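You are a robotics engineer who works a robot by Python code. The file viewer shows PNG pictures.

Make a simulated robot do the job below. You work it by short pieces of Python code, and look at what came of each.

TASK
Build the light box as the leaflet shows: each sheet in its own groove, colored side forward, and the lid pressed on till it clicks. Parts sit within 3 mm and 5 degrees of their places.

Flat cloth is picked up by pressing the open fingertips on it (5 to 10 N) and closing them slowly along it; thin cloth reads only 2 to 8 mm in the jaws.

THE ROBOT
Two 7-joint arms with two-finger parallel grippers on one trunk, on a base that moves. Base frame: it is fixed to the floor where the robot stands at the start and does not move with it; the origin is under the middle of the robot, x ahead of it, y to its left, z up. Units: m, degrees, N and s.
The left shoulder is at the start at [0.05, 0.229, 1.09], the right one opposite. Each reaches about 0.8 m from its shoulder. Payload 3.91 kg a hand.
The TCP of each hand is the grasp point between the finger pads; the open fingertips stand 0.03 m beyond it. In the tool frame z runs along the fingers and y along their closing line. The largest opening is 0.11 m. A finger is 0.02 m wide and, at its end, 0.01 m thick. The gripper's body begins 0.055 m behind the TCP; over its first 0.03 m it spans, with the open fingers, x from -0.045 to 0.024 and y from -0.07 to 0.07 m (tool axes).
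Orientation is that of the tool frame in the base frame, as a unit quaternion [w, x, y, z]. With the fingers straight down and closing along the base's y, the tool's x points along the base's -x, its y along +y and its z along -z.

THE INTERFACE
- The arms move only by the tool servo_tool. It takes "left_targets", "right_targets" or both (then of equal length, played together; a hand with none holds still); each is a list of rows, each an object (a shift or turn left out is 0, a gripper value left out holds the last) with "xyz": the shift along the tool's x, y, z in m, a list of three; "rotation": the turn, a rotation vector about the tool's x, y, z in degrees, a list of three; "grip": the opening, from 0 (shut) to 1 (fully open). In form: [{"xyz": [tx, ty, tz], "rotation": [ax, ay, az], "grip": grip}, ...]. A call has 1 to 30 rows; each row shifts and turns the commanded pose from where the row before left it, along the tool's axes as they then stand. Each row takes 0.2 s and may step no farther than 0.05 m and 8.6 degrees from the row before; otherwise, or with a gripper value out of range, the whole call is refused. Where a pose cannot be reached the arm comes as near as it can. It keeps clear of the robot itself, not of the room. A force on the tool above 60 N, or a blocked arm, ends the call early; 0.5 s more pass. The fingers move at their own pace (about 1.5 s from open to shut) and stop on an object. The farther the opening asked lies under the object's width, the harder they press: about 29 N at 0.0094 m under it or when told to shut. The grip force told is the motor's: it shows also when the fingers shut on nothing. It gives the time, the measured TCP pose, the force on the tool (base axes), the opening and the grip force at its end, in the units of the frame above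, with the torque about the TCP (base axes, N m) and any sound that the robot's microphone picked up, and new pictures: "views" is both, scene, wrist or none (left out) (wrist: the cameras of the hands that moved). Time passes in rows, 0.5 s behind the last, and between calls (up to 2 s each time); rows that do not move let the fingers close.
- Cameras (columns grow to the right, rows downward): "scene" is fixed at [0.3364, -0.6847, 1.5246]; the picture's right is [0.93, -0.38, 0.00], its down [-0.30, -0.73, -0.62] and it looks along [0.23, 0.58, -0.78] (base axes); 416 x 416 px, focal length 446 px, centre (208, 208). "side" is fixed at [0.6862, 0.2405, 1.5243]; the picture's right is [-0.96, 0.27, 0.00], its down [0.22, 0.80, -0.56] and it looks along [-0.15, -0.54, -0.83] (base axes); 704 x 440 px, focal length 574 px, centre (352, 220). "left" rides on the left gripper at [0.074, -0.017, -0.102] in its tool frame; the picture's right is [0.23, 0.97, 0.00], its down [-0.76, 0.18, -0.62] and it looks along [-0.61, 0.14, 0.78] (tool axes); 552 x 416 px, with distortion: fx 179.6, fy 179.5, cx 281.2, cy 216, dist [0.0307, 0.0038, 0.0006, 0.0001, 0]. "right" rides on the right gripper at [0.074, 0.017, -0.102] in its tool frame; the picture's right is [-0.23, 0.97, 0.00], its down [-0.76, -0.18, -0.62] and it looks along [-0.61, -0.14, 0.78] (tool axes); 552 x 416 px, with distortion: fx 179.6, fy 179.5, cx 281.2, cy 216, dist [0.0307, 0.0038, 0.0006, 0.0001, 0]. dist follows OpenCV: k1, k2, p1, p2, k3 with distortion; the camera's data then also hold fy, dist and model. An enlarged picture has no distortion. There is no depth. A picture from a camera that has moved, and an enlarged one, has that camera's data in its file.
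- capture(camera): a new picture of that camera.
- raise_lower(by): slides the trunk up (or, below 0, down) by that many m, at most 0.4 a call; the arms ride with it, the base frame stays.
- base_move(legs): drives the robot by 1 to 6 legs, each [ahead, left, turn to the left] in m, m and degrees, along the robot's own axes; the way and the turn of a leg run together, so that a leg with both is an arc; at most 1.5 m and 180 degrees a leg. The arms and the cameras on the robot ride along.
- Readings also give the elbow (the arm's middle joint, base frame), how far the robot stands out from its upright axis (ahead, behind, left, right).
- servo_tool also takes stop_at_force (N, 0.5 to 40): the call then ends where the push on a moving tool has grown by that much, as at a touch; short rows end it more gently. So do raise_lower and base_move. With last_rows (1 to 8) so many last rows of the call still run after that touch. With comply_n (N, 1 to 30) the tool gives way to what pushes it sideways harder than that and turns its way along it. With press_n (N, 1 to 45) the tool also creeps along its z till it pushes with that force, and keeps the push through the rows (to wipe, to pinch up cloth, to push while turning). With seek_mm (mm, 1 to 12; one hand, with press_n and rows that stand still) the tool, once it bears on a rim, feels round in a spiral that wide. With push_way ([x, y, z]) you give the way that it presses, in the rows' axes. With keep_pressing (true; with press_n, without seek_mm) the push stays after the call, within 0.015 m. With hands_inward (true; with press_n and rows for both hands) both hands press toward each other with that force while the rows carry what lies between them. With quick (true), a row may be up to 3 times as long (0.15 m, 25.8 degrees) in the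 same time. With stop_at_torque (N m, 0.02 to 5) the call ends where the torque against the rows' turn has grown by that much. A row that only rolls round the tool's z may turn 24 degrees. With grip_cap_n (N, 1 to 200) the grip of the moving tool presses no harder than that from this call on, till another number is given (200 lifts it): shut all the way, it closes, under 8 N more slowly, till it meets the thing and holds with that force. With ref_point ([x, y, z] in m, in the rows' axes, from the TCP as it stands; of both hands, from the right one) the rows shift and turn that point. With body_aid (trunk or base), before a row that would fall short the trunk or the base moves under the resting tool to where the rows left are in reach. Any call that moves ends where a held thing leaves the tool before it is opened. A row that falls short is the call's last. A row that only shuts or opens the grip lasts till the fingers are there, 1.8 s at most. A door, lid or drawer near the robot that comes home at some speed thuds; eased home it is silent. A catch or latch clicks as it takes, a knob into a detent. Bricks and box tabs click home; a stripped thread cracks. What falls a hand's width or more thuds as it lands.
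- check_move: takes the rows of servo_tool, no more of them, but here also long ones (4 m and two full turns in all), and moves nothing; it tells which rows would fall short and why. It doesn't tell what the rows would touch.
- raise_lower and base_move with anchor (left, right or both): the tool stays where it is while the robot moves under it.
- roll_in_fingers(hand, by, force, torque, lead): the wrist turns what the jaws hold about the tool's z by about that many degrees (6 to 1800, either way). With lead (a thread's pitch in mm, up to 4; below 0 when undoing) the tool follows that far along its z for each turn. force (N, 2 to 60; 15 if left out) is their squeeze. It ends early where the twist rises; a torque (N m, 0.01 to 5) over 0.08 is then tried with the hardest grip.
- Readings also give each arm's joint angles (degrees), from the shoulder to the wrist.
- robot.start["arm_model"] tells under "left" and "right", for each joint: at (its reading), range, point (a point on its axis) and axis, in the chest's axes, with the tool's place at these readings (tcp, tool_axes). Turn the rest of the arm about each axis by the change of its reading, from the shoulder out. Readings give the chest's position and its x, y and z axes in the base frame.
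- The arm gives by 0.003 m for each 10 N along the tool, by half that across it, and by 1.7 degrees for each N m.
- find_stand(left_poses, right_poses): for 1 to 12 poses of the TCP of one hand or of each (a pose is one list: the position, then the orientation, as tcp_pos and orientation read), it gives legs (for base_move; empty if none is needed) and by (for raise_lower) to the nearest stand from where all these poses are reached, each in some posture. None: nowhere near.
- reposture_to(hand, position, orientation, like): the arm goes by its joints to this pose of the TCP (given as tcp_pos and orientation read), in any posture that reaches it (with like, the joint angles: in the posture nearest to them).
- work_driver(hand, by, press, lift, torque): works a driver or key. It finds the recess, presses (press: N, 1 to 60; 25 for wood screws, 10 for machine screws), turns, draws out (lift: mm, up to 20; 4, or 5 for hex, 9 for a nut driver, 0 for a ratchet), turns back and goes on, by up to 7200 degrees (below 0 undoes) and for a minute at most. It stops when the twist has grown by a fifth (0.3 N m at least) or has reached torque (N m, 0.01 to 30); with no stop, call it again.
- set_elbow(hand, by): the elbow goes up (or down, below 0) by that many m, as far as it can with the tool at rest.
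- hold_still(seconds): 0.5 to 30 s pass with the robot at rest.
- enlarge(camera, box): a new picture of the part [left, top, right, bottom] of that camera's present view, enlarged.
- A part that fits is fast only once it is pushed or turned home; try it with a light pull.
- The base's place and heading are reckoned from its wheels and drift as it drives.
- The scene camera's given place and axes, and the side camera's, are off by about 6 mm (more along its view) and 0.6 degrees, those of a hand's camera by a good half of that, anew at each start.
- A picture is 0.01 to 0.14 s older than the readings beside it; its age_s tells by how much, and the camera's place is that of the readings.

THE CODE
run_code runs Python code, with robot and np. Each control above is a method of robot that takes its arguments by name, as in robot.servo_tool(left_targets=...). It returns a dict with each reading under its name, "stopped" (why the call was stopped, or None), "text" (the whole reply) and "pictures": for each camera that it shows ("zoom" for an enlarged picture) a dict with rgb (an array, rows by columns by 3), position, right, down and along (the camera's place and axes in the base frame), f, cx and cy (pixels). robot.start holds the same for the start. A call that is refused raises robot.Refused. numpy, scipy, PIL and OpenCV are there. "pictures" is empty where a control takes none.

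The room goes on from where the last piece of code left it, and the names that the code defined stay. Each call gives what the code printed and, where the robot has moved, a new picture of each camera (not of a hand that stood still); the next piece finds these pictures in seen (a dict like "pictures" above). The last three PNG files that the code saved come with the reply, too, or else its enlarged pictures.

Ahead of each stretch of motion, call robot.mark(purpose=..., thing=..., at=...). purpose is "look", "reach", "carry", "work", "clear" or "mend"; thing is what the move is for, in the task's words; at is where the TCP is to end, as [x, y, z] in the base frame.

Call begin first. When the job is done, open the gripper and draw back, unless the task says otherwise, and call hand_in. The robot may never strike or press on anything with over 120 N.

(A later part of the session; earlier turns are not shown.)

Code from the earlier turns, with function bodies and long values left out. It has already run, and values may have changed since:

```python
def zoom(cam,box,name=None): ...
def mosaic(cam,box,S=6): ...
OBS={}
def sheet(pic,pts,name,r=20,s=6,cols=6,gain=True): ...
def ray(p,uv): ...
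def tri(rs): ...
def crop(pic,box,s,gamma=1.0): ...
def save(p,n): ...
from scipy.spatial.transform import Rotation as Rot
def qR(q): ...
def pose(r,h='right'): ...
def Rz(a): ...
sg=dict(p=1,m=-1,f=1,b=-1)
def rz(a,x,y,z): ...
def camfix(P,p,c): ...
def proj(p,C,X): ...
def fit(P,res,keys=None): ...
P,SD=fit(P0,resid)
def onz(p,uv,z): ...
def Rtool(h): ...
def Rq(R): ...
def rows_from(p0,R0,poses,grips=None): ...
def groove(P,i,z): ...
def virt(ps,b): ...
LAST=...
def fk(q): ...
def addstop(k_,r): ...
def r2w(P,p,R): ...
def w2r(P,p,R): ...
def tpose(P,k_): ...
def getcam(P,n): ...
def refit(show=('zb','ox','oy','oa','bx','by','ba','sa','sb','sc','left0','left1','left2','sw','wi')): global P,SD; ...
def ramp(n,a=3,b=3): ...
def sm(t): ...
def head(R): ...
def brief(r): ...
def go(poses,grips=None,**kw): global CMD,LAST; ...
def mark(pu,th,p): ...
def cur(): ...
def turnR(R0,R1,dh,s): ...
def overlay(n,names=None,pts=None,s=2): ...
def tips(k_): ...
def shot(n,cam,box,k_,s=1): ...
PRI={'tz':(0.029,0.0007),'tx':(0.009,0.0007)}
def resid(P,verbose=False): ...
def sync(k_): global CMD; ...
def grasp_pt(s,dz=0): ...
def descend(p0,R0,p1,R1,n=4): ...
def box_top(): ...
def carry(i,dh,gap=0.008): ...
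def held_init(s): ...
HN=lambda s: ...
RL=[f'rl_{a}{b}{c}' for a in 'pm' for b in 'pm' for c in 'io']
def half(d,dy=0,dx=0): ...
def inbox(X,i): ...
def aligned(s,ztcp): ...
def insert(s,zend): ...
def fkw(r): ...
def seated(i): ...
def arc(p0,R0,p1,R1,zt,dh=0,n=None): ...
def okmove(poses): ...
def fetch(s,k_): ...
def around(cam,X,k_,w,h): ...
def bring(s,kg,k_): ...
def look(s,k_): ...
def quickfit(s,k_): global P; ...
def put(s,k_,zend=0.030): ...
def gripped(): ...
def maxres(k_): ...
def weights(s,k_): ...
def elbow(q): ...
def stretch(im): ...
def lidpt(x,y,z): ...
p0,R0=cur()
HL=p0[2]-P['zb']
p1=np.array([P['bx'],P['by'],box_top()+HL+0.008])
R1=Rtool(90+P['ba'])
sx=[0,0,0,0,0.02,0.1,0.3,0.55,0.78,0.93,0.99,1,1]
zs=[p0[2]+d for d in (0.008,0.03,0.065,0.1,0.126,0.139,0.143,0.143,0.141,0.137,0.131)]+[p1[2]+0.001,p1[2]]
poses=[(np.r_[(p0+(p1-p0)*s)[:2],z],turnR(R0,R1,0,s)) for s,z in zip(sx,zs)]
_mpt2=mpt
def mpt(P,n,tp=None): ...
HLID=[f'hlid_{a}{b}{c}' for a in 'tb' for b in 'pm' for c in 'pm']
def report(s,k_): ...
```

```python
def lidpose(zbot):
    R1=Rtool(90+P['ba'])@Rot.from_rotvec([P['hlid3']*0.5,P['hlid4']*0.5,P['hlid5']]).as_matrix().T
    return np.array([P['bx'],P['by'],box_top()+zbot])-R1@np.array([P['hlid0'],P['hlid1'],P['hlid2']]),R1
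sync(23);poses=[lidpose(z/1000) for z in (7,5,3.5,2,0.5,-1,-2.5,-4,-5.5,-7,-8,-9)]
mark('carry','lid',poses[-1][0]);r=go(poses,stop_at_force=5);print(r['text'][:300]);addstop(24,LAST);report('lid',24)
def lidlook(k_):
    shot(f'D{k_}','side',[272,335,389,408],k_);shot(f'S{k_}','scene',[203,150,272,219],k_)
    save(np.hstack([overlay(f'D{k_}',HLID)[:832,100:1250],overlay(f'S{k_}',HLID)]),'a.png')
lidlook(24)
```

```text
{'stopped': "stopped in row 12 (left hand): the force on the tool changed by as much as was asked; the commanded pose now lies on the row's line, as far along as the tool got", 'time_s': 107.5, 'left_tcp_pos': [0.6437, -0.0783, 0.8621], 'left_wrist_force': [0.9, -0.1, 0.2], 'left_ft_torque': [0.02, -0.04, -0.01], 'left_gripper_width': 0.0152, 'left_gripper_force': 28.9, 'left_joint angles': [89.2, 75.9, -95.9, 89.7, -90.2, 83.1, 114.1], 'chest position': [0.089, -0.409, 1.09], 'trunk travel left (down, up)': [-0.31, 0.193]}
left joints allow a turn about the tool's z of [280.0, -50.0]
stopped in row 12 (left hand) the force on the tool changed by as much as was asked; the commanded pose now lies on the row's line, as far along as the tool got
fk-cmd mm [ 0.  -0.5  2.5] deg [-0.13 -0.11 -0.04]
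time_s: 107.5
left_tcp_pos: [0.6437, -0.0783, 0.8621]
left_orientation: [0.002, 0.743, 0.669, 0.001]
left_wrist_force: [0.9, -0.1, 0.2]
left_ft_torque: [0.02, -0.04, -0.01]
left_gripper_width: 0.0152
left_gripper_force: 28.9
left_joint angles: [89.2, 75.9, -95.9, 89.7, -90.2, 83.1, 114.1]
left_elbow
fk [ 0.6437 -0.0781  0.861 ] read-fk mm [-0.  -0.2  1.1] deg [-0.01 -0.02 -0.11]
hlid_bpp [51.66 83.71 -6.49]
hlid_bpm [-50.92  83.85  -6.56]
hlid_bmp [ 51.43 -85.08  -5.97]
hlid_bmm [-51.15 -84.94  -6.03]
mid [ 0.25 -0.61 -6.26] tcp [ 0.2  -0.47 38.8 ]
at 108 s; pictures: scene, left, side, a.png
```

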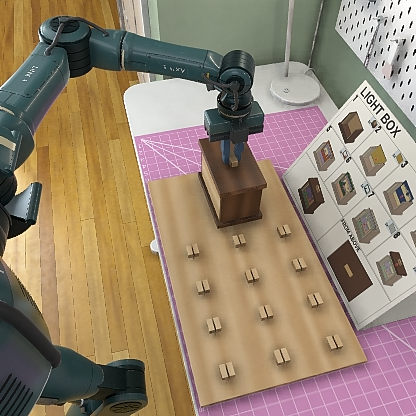

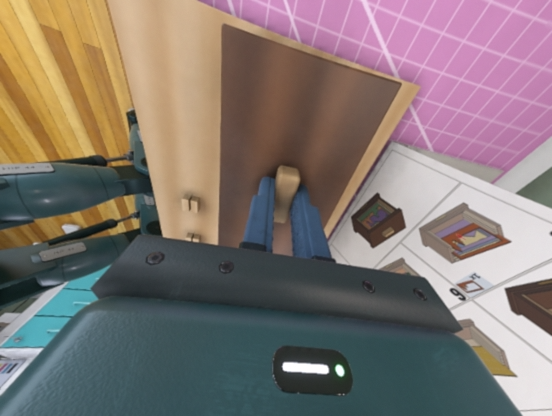

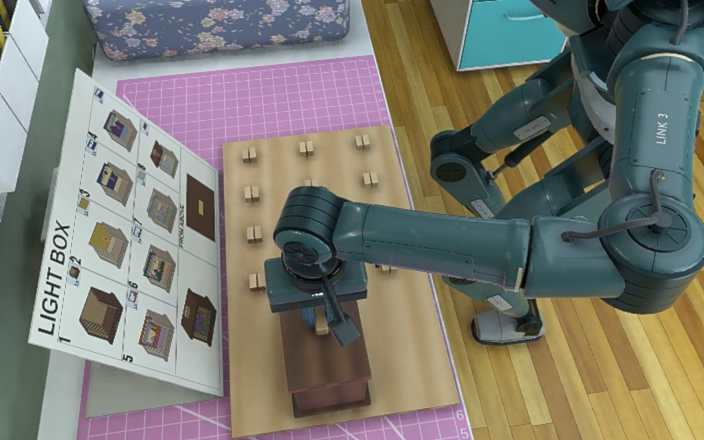

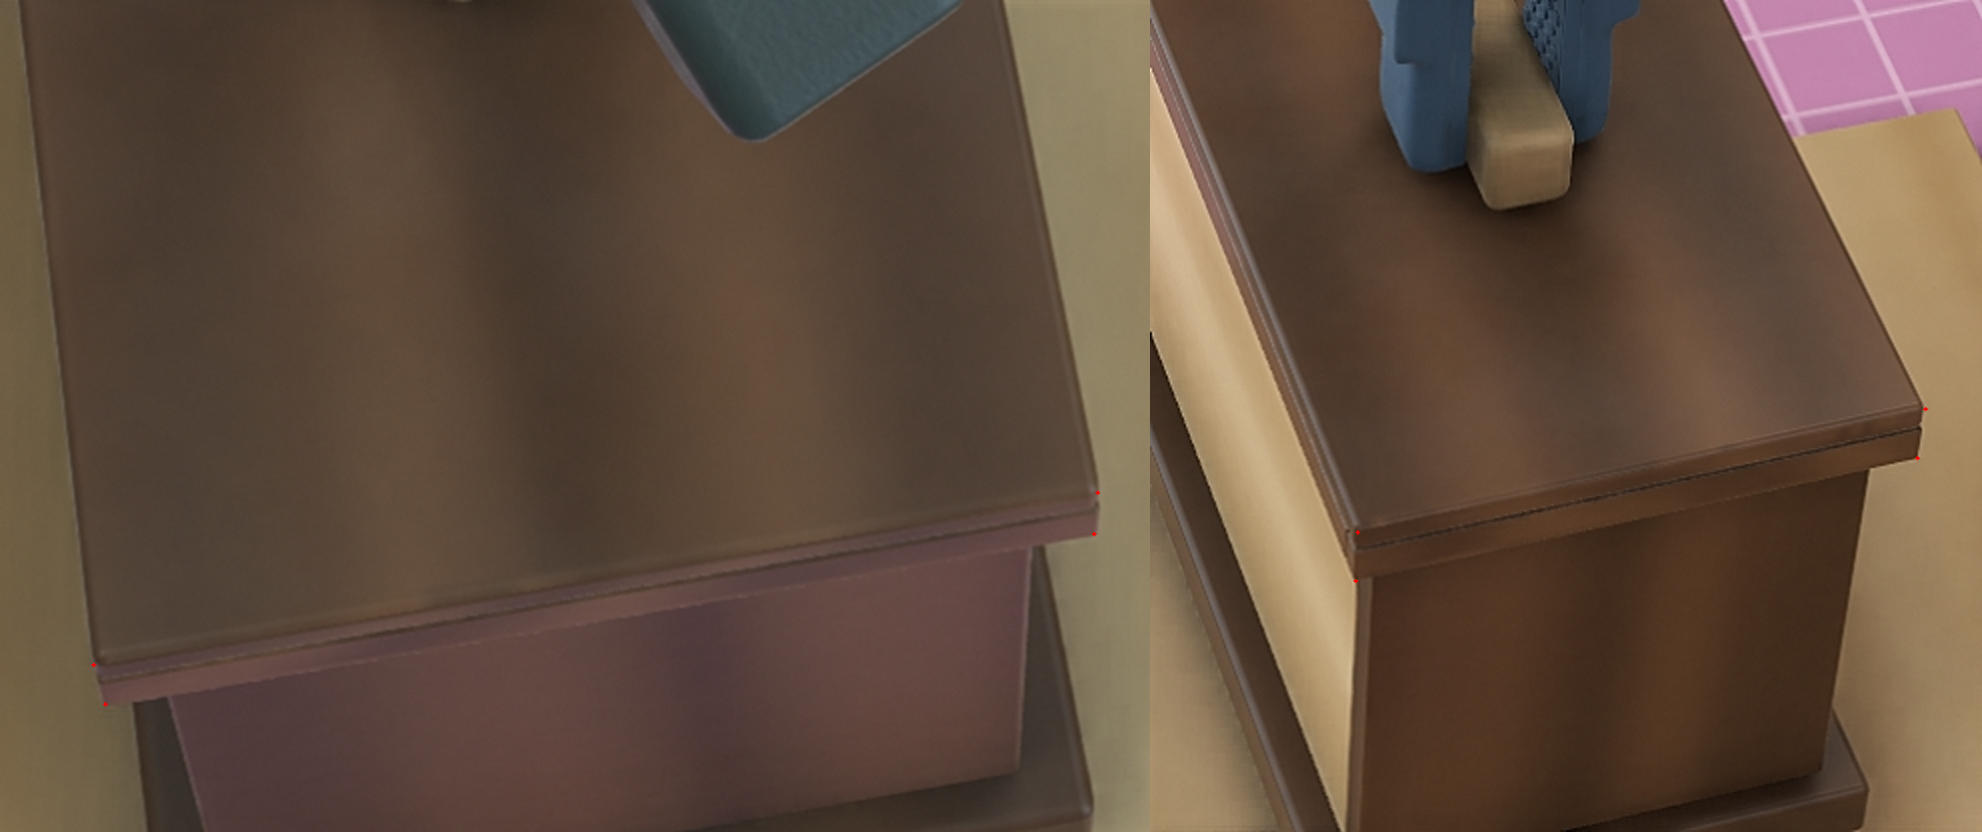

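```python
sync(24);p0,R0=cur();poses=[(p0-[0,0,0.001*j],R0) for j in range(1,12)]
mark('work','lid',p0-[0,0,0.002]);r=go(poses,stop_at_force=22);print(r['text']);addstop(25,LAST);report('lid',25);lidlook(25)
```

```text
{'stopped': None, 'time_s': 109.9, 'left_tcp_pos': [0.6435, -0.0767, 0.8606], 'left_wrist_force': [-0.7, 2.3, 18.0], 'left_ft_torque': [0.1, 0.16, 0.0], 'left_gripper_width': 0.0152, 'left_gripper_force': 28.9, 'left_joint angles': [88.7, 75.8, -95.7, 89.5, -90.4, 82.6, 114.0], 'chest position': [0.0886, -0.4081, 1.0901], 'trunk travel left (down, up)': [-0.31, 0.193]}
left joints allow a turn about the tool's z of [280.0, -50.0]
heard snap
fk-cmd mm [1.3 0.2 8.6] deg [-0.02 -0.23  0.01]
time_s: 109.9
left_tcp_pos: [0.6435, -0.0767, 0.8606]
left_orientation: [0.003, 0.743, 0.669, 0.003]
left_wrist_force: [-0.7, 2.3, 18.0]
left_ft_torque: [0.1, 0.16, 0.0]
left_gripper_width: 0.0152
left_gripper_force: 28.9
left_joint angles: [88.7, 75.8, -95.7, 89.5, -90.4, 82.6, 114.0]
left_elbow: [0.3742, 0.059, 1.085]
right_tcp_pos: [0.3644, -0.8026, 1.0349]
right_orientation: [0.001, 0.139, 0.99, 0.0]
right_wrist_force: [0.2, 0.4, 0.3]
right_ft_torque: [-0.01, 0.0, 0.02]
right_gripper_width: 0.11
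right_gripper_force: 0.0
right_joint angles: [-18.1, 128.0, 27.0, 115.7, -55.5, 78.7, -142.7]
right_elbow: [0.0831, -0.8965, 1.2726]
left joints allow a turn about the tool's z of: [280.0, -50.0]
trunk travel left (down, up): [-0.31, 0.193]
robot x, y, heading: [0.0904, -0.4118, -16.2]
stands out: [0.499, 0.295, 0.578, 0.544]
chest position: [0.0886, -0.4081, 1.0901]
chest axes: [[0.9605, -0.2783, 0.0013], [0.2783, 0.9605, 0.0011], [-0.0016, -0.0007, 1.0]]
heard: snap
fk [ 0.645  -0.078   0.8588] read-fk mm [-1.5  1.3  1.8] deg [ 0.08 -0.03 -0.09]
hlid_bpp [52.78 84.24 -8.28]
hlid_bpm [-49.8   84.41  -8.77]
hlid_bmp [ 52.5  -84.54  -7.85]
hlid_bmm [-50.08 -84.37  -8.34]
mid [ 1.35 -0.07 -8.31] tcp [ 1.11  0.05 36.75]
at 110 s; pictures: scene, side, a.png
```

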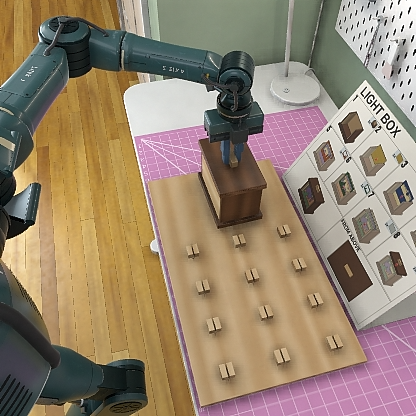

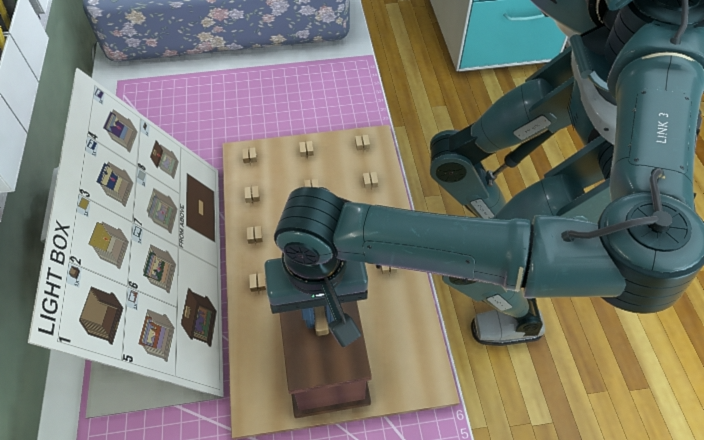

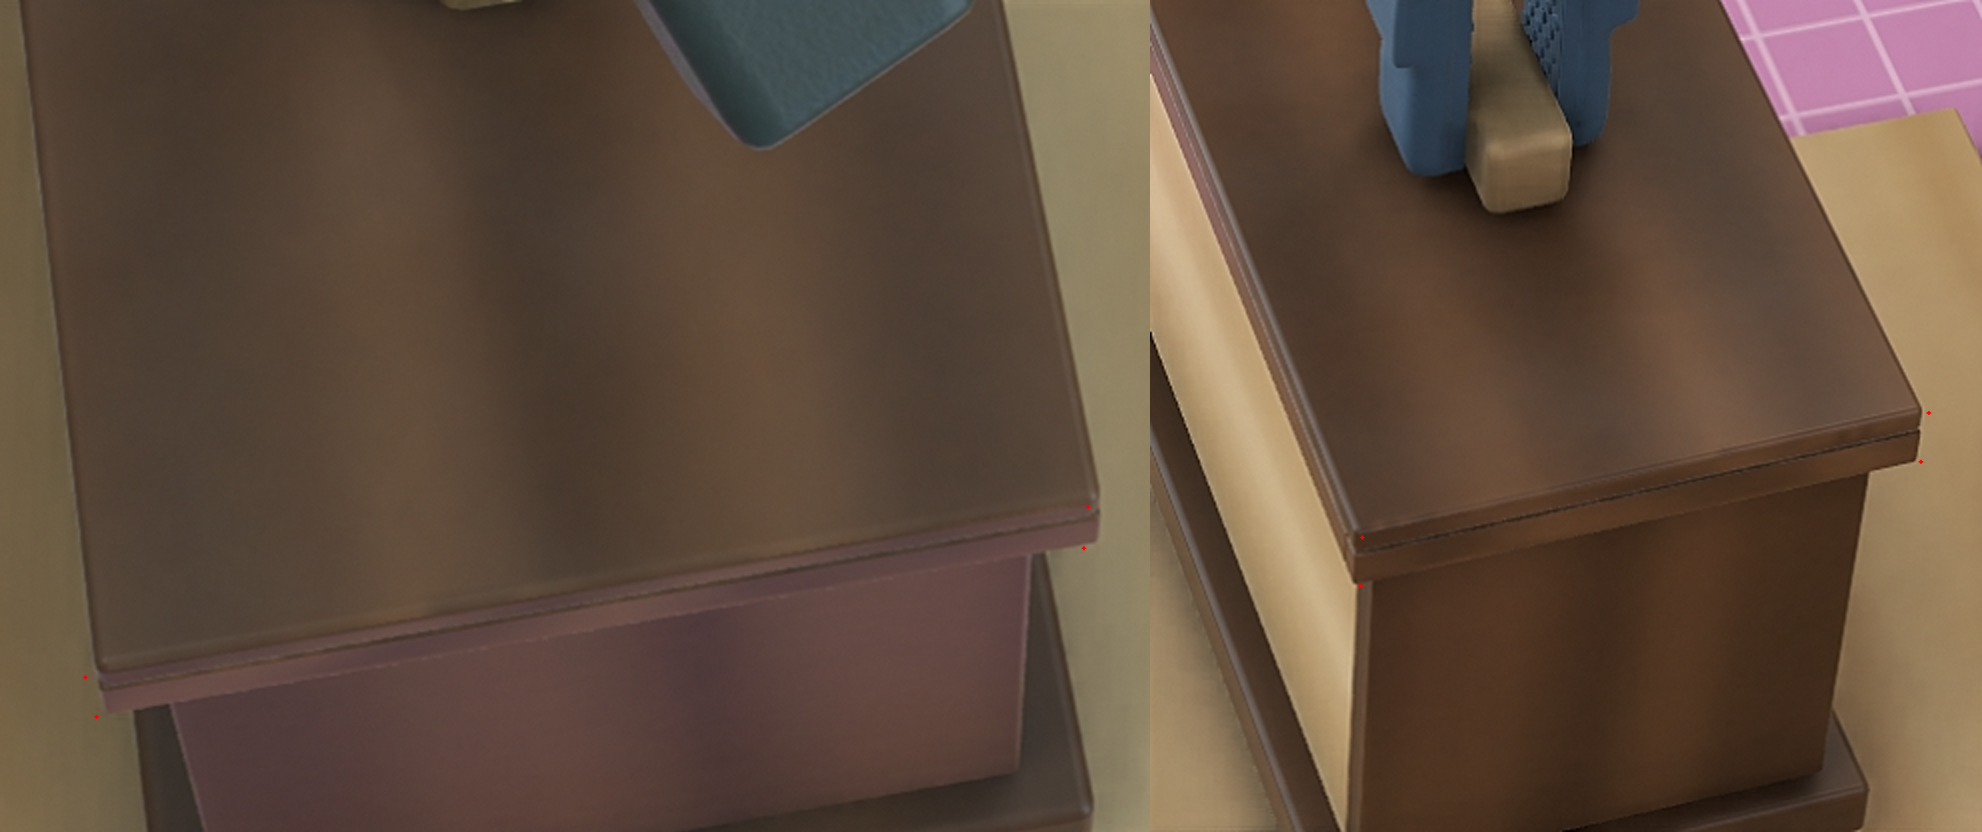

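```python
q0,R0=cur();poses=[(q0+[0,0,d/1000],R0) for d in (3,6,8.5,10,10.8,10.8,10.8,10.8)]
mark('work','lid',poses[-1][0]);r=go(poses);addstop(26,LAST);report('lid',26);lidlook(26)
```

```text
{'stopped': None, 'time_s': 111.6, 'left_tcp_pos': [0.6436, -0.0767, 0.8606], 'left_wrist_force': [-0.6, -1.7, -2.8], 'left_ft_torque': [0.04, -0.07, 0.0], 'left_gripper_width': 0.0152, 'left_gripper_force': 29.0, 'left_joint angles': [88.7, 75.9, -95.5, 89.7, -90.4, 83.0, 114.1], 'chest position': [0.0896, -0.4087, 1.0913], 'trunk travel left (down, up)': [-0.31, 0.193]}
left_mean force [-0.08, -0.88, -2.73]
right_mean force [-0.09, 0.11, 0.11]
left joints allow a turn about the tool's z of [280.0, -50.0]
fk-cmd mm [0.1 0.2 0.1] deg [ 0.06 -0.04  0.01]
fk [ 0.6438 -0.078   0.8611] read-fk mm [-0.2  1.3 -0.5] deg [0.02 0.11 0.07]
hlid_bpp [51.61 84.25 -6.59]
hlid_bpm [-50.97  84.33  -6.66]
hlid_bmp [ 51.47 -84.54  -6.27]
hlid_bmm [-51.11 -84.46  -6.34]
mid [ 0.25 -0.1  -6.46] tcp [ 0.19 -0.02 38.6 ]
at 112 s; pictures: scene, side, a.png
```

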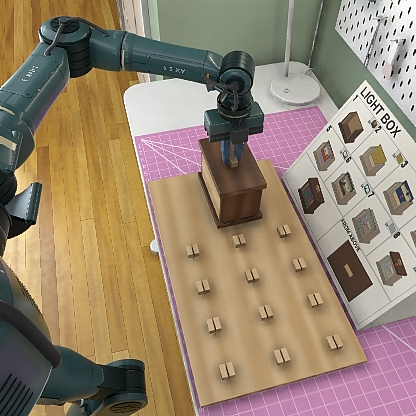

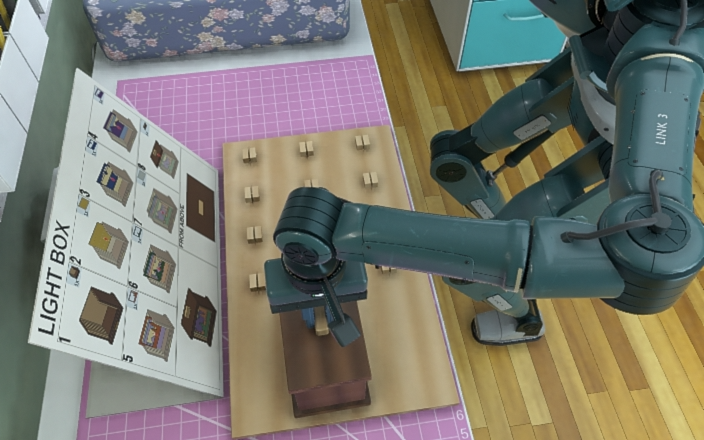

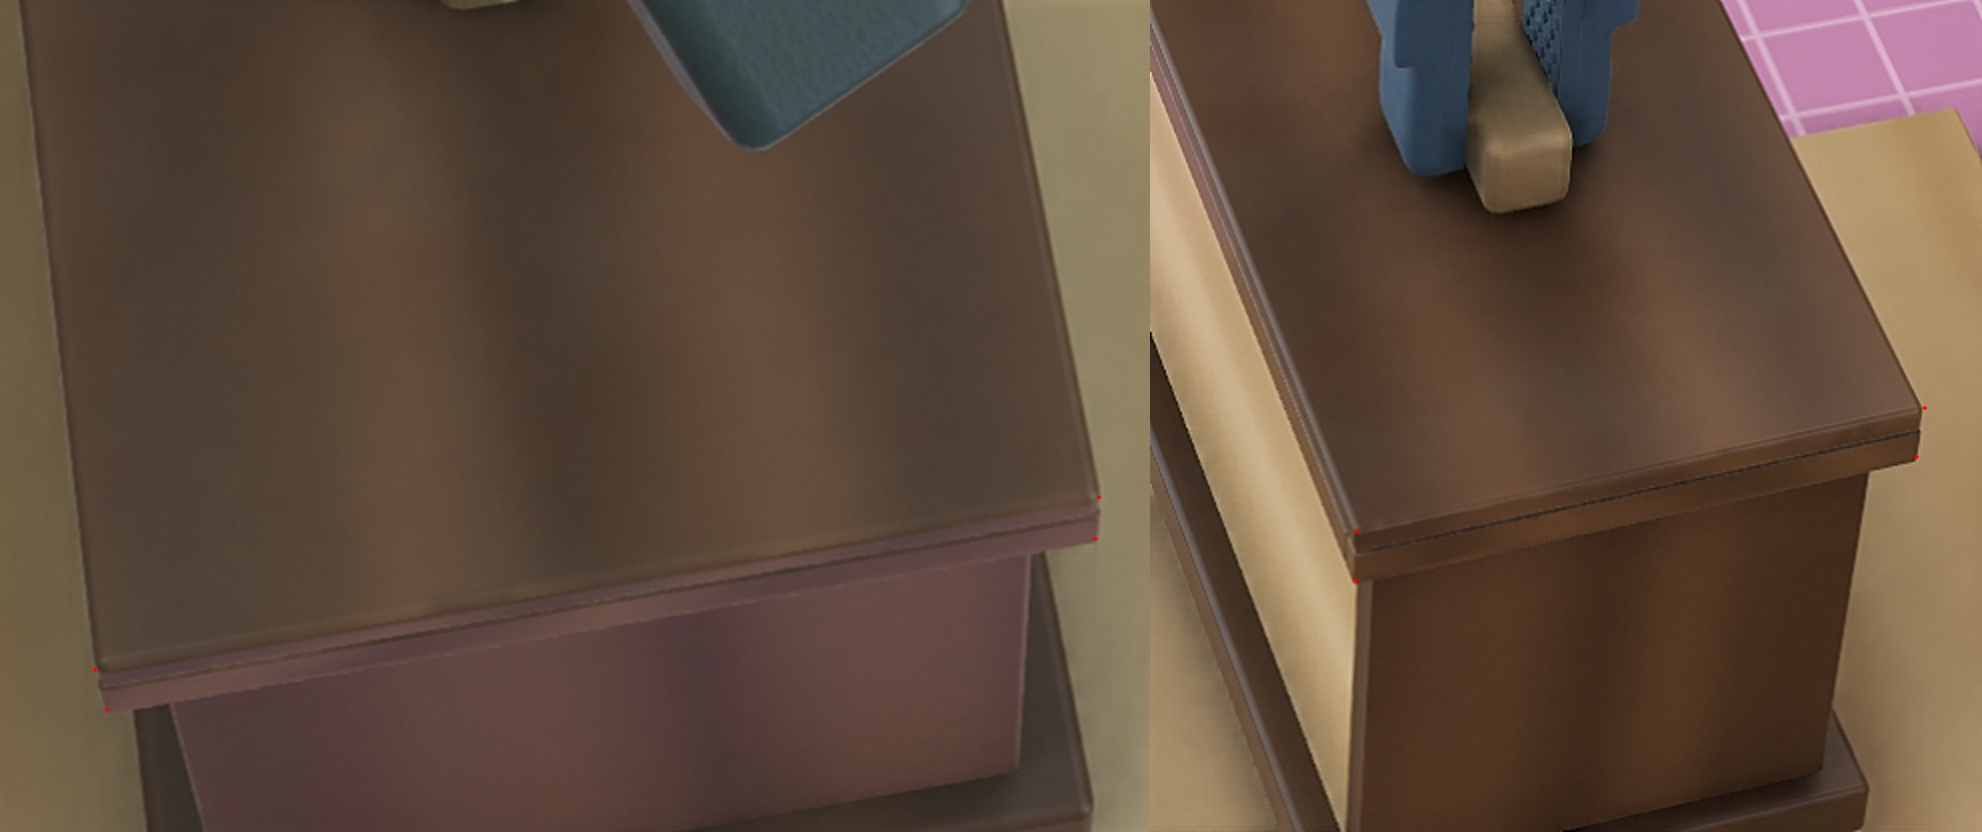

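```python
q0,R0=cur();q1=q0+[-0.10,-0.05,0.14]
poses=[(q0,R0)]+[(q0+(q1-q0)*np.array([a,a,b]),R0) for a,b in zip([0,0.02,0.15,0.4,0.68,0.9,1],[0.08,0.28,0.52,0.73,0.88,0.97,1])]
mark('clear','lid',q1);go(poses,[0.35,0.5,0.65,0.8,0.95,1,1,1]);addstop(27,LAST)
shot('Df','side',[210,255,480,425],27);shot('Sf','scene',[178,125,288,235],27)
seat={f'{a}{b}{c}':np.array([P['bx'],P['by'],box_top()-0.0075])+rz(P['ba'],a*P['ld'],b*P['lw'],c*P['lh']) for a in(-1,1) for b in(-1,1) for c in (1,)}
save(np.hstack([overlay('Df',['bas_fp','bas_bp'],seat)[:832,250:1000],overlay('Sf',['bas_bm','bas_fm'],seat)]),'a.png')
```

```text
{'stopped': None, 'time_s': 114.1, 'left_tcp_pos': [0.5425, -0.1282, 1.0006], 'left_wrist_force': [0.5, -0.3, 0.3], 'left_ft_torque': [0.0, 0.0, 0.02], 'left_gripper_width': 0.1096, 'left_gripper_force': 0.1, 'left_joint angles': [101.4, 83.3, -82.7, 114.7, -81.0, 106.4, 133.4], 'chest position': [0.0894, -0.4087, 1.0913], 'trunk travel left (down, up)': [-0.31, 0.193]}
left joints allow a turn about the tool's z of [300.0, -30.0]
fk-cmd mm [-1.4 -0.1  0.4] deg [0.33 0.11 0.42]
fk [ 0.5424 -0.1284  1.0014] read-fk mm [ 0.1  0.2 -0.8] deg [-0.    0.02 -0.01]
at 114 s; pictures: scene, left, side, a.png
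```

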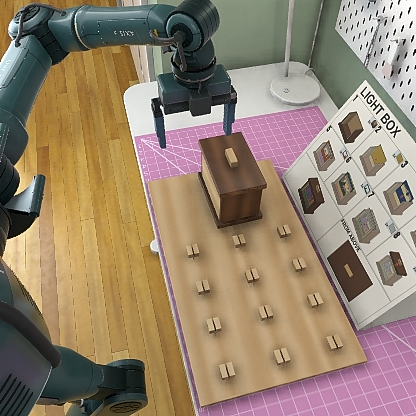

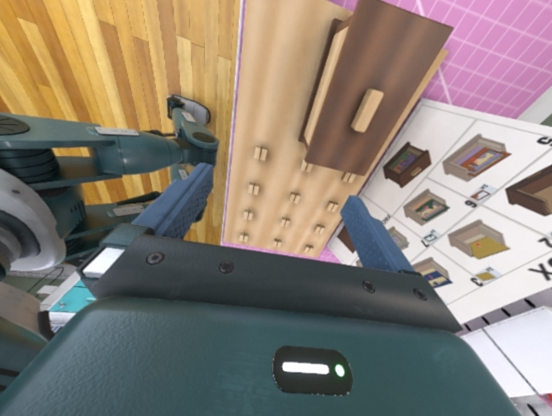

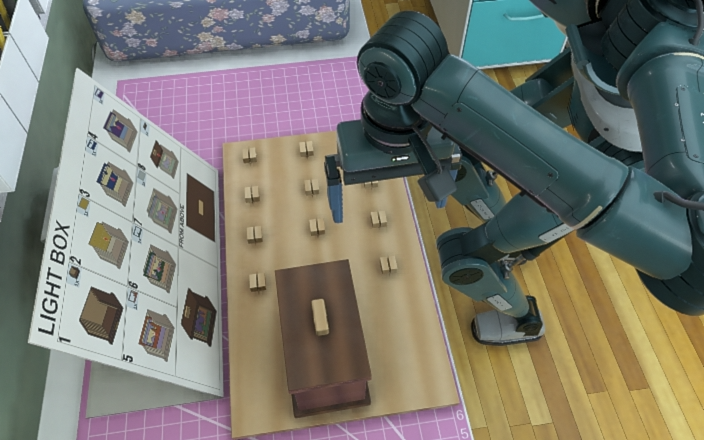

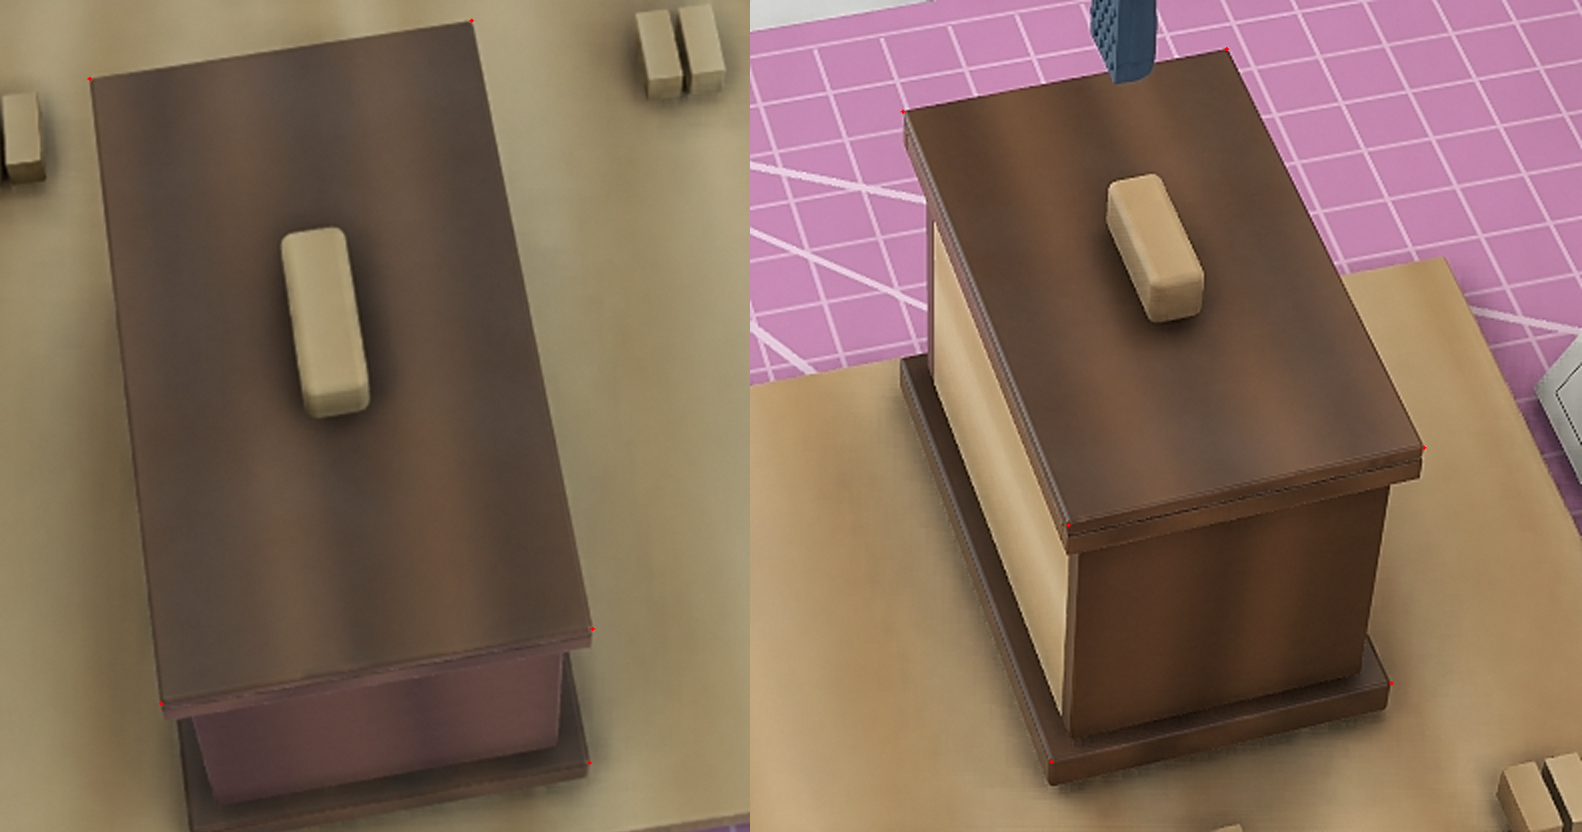

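Request:
hand_in()

```text
Handed in.
```

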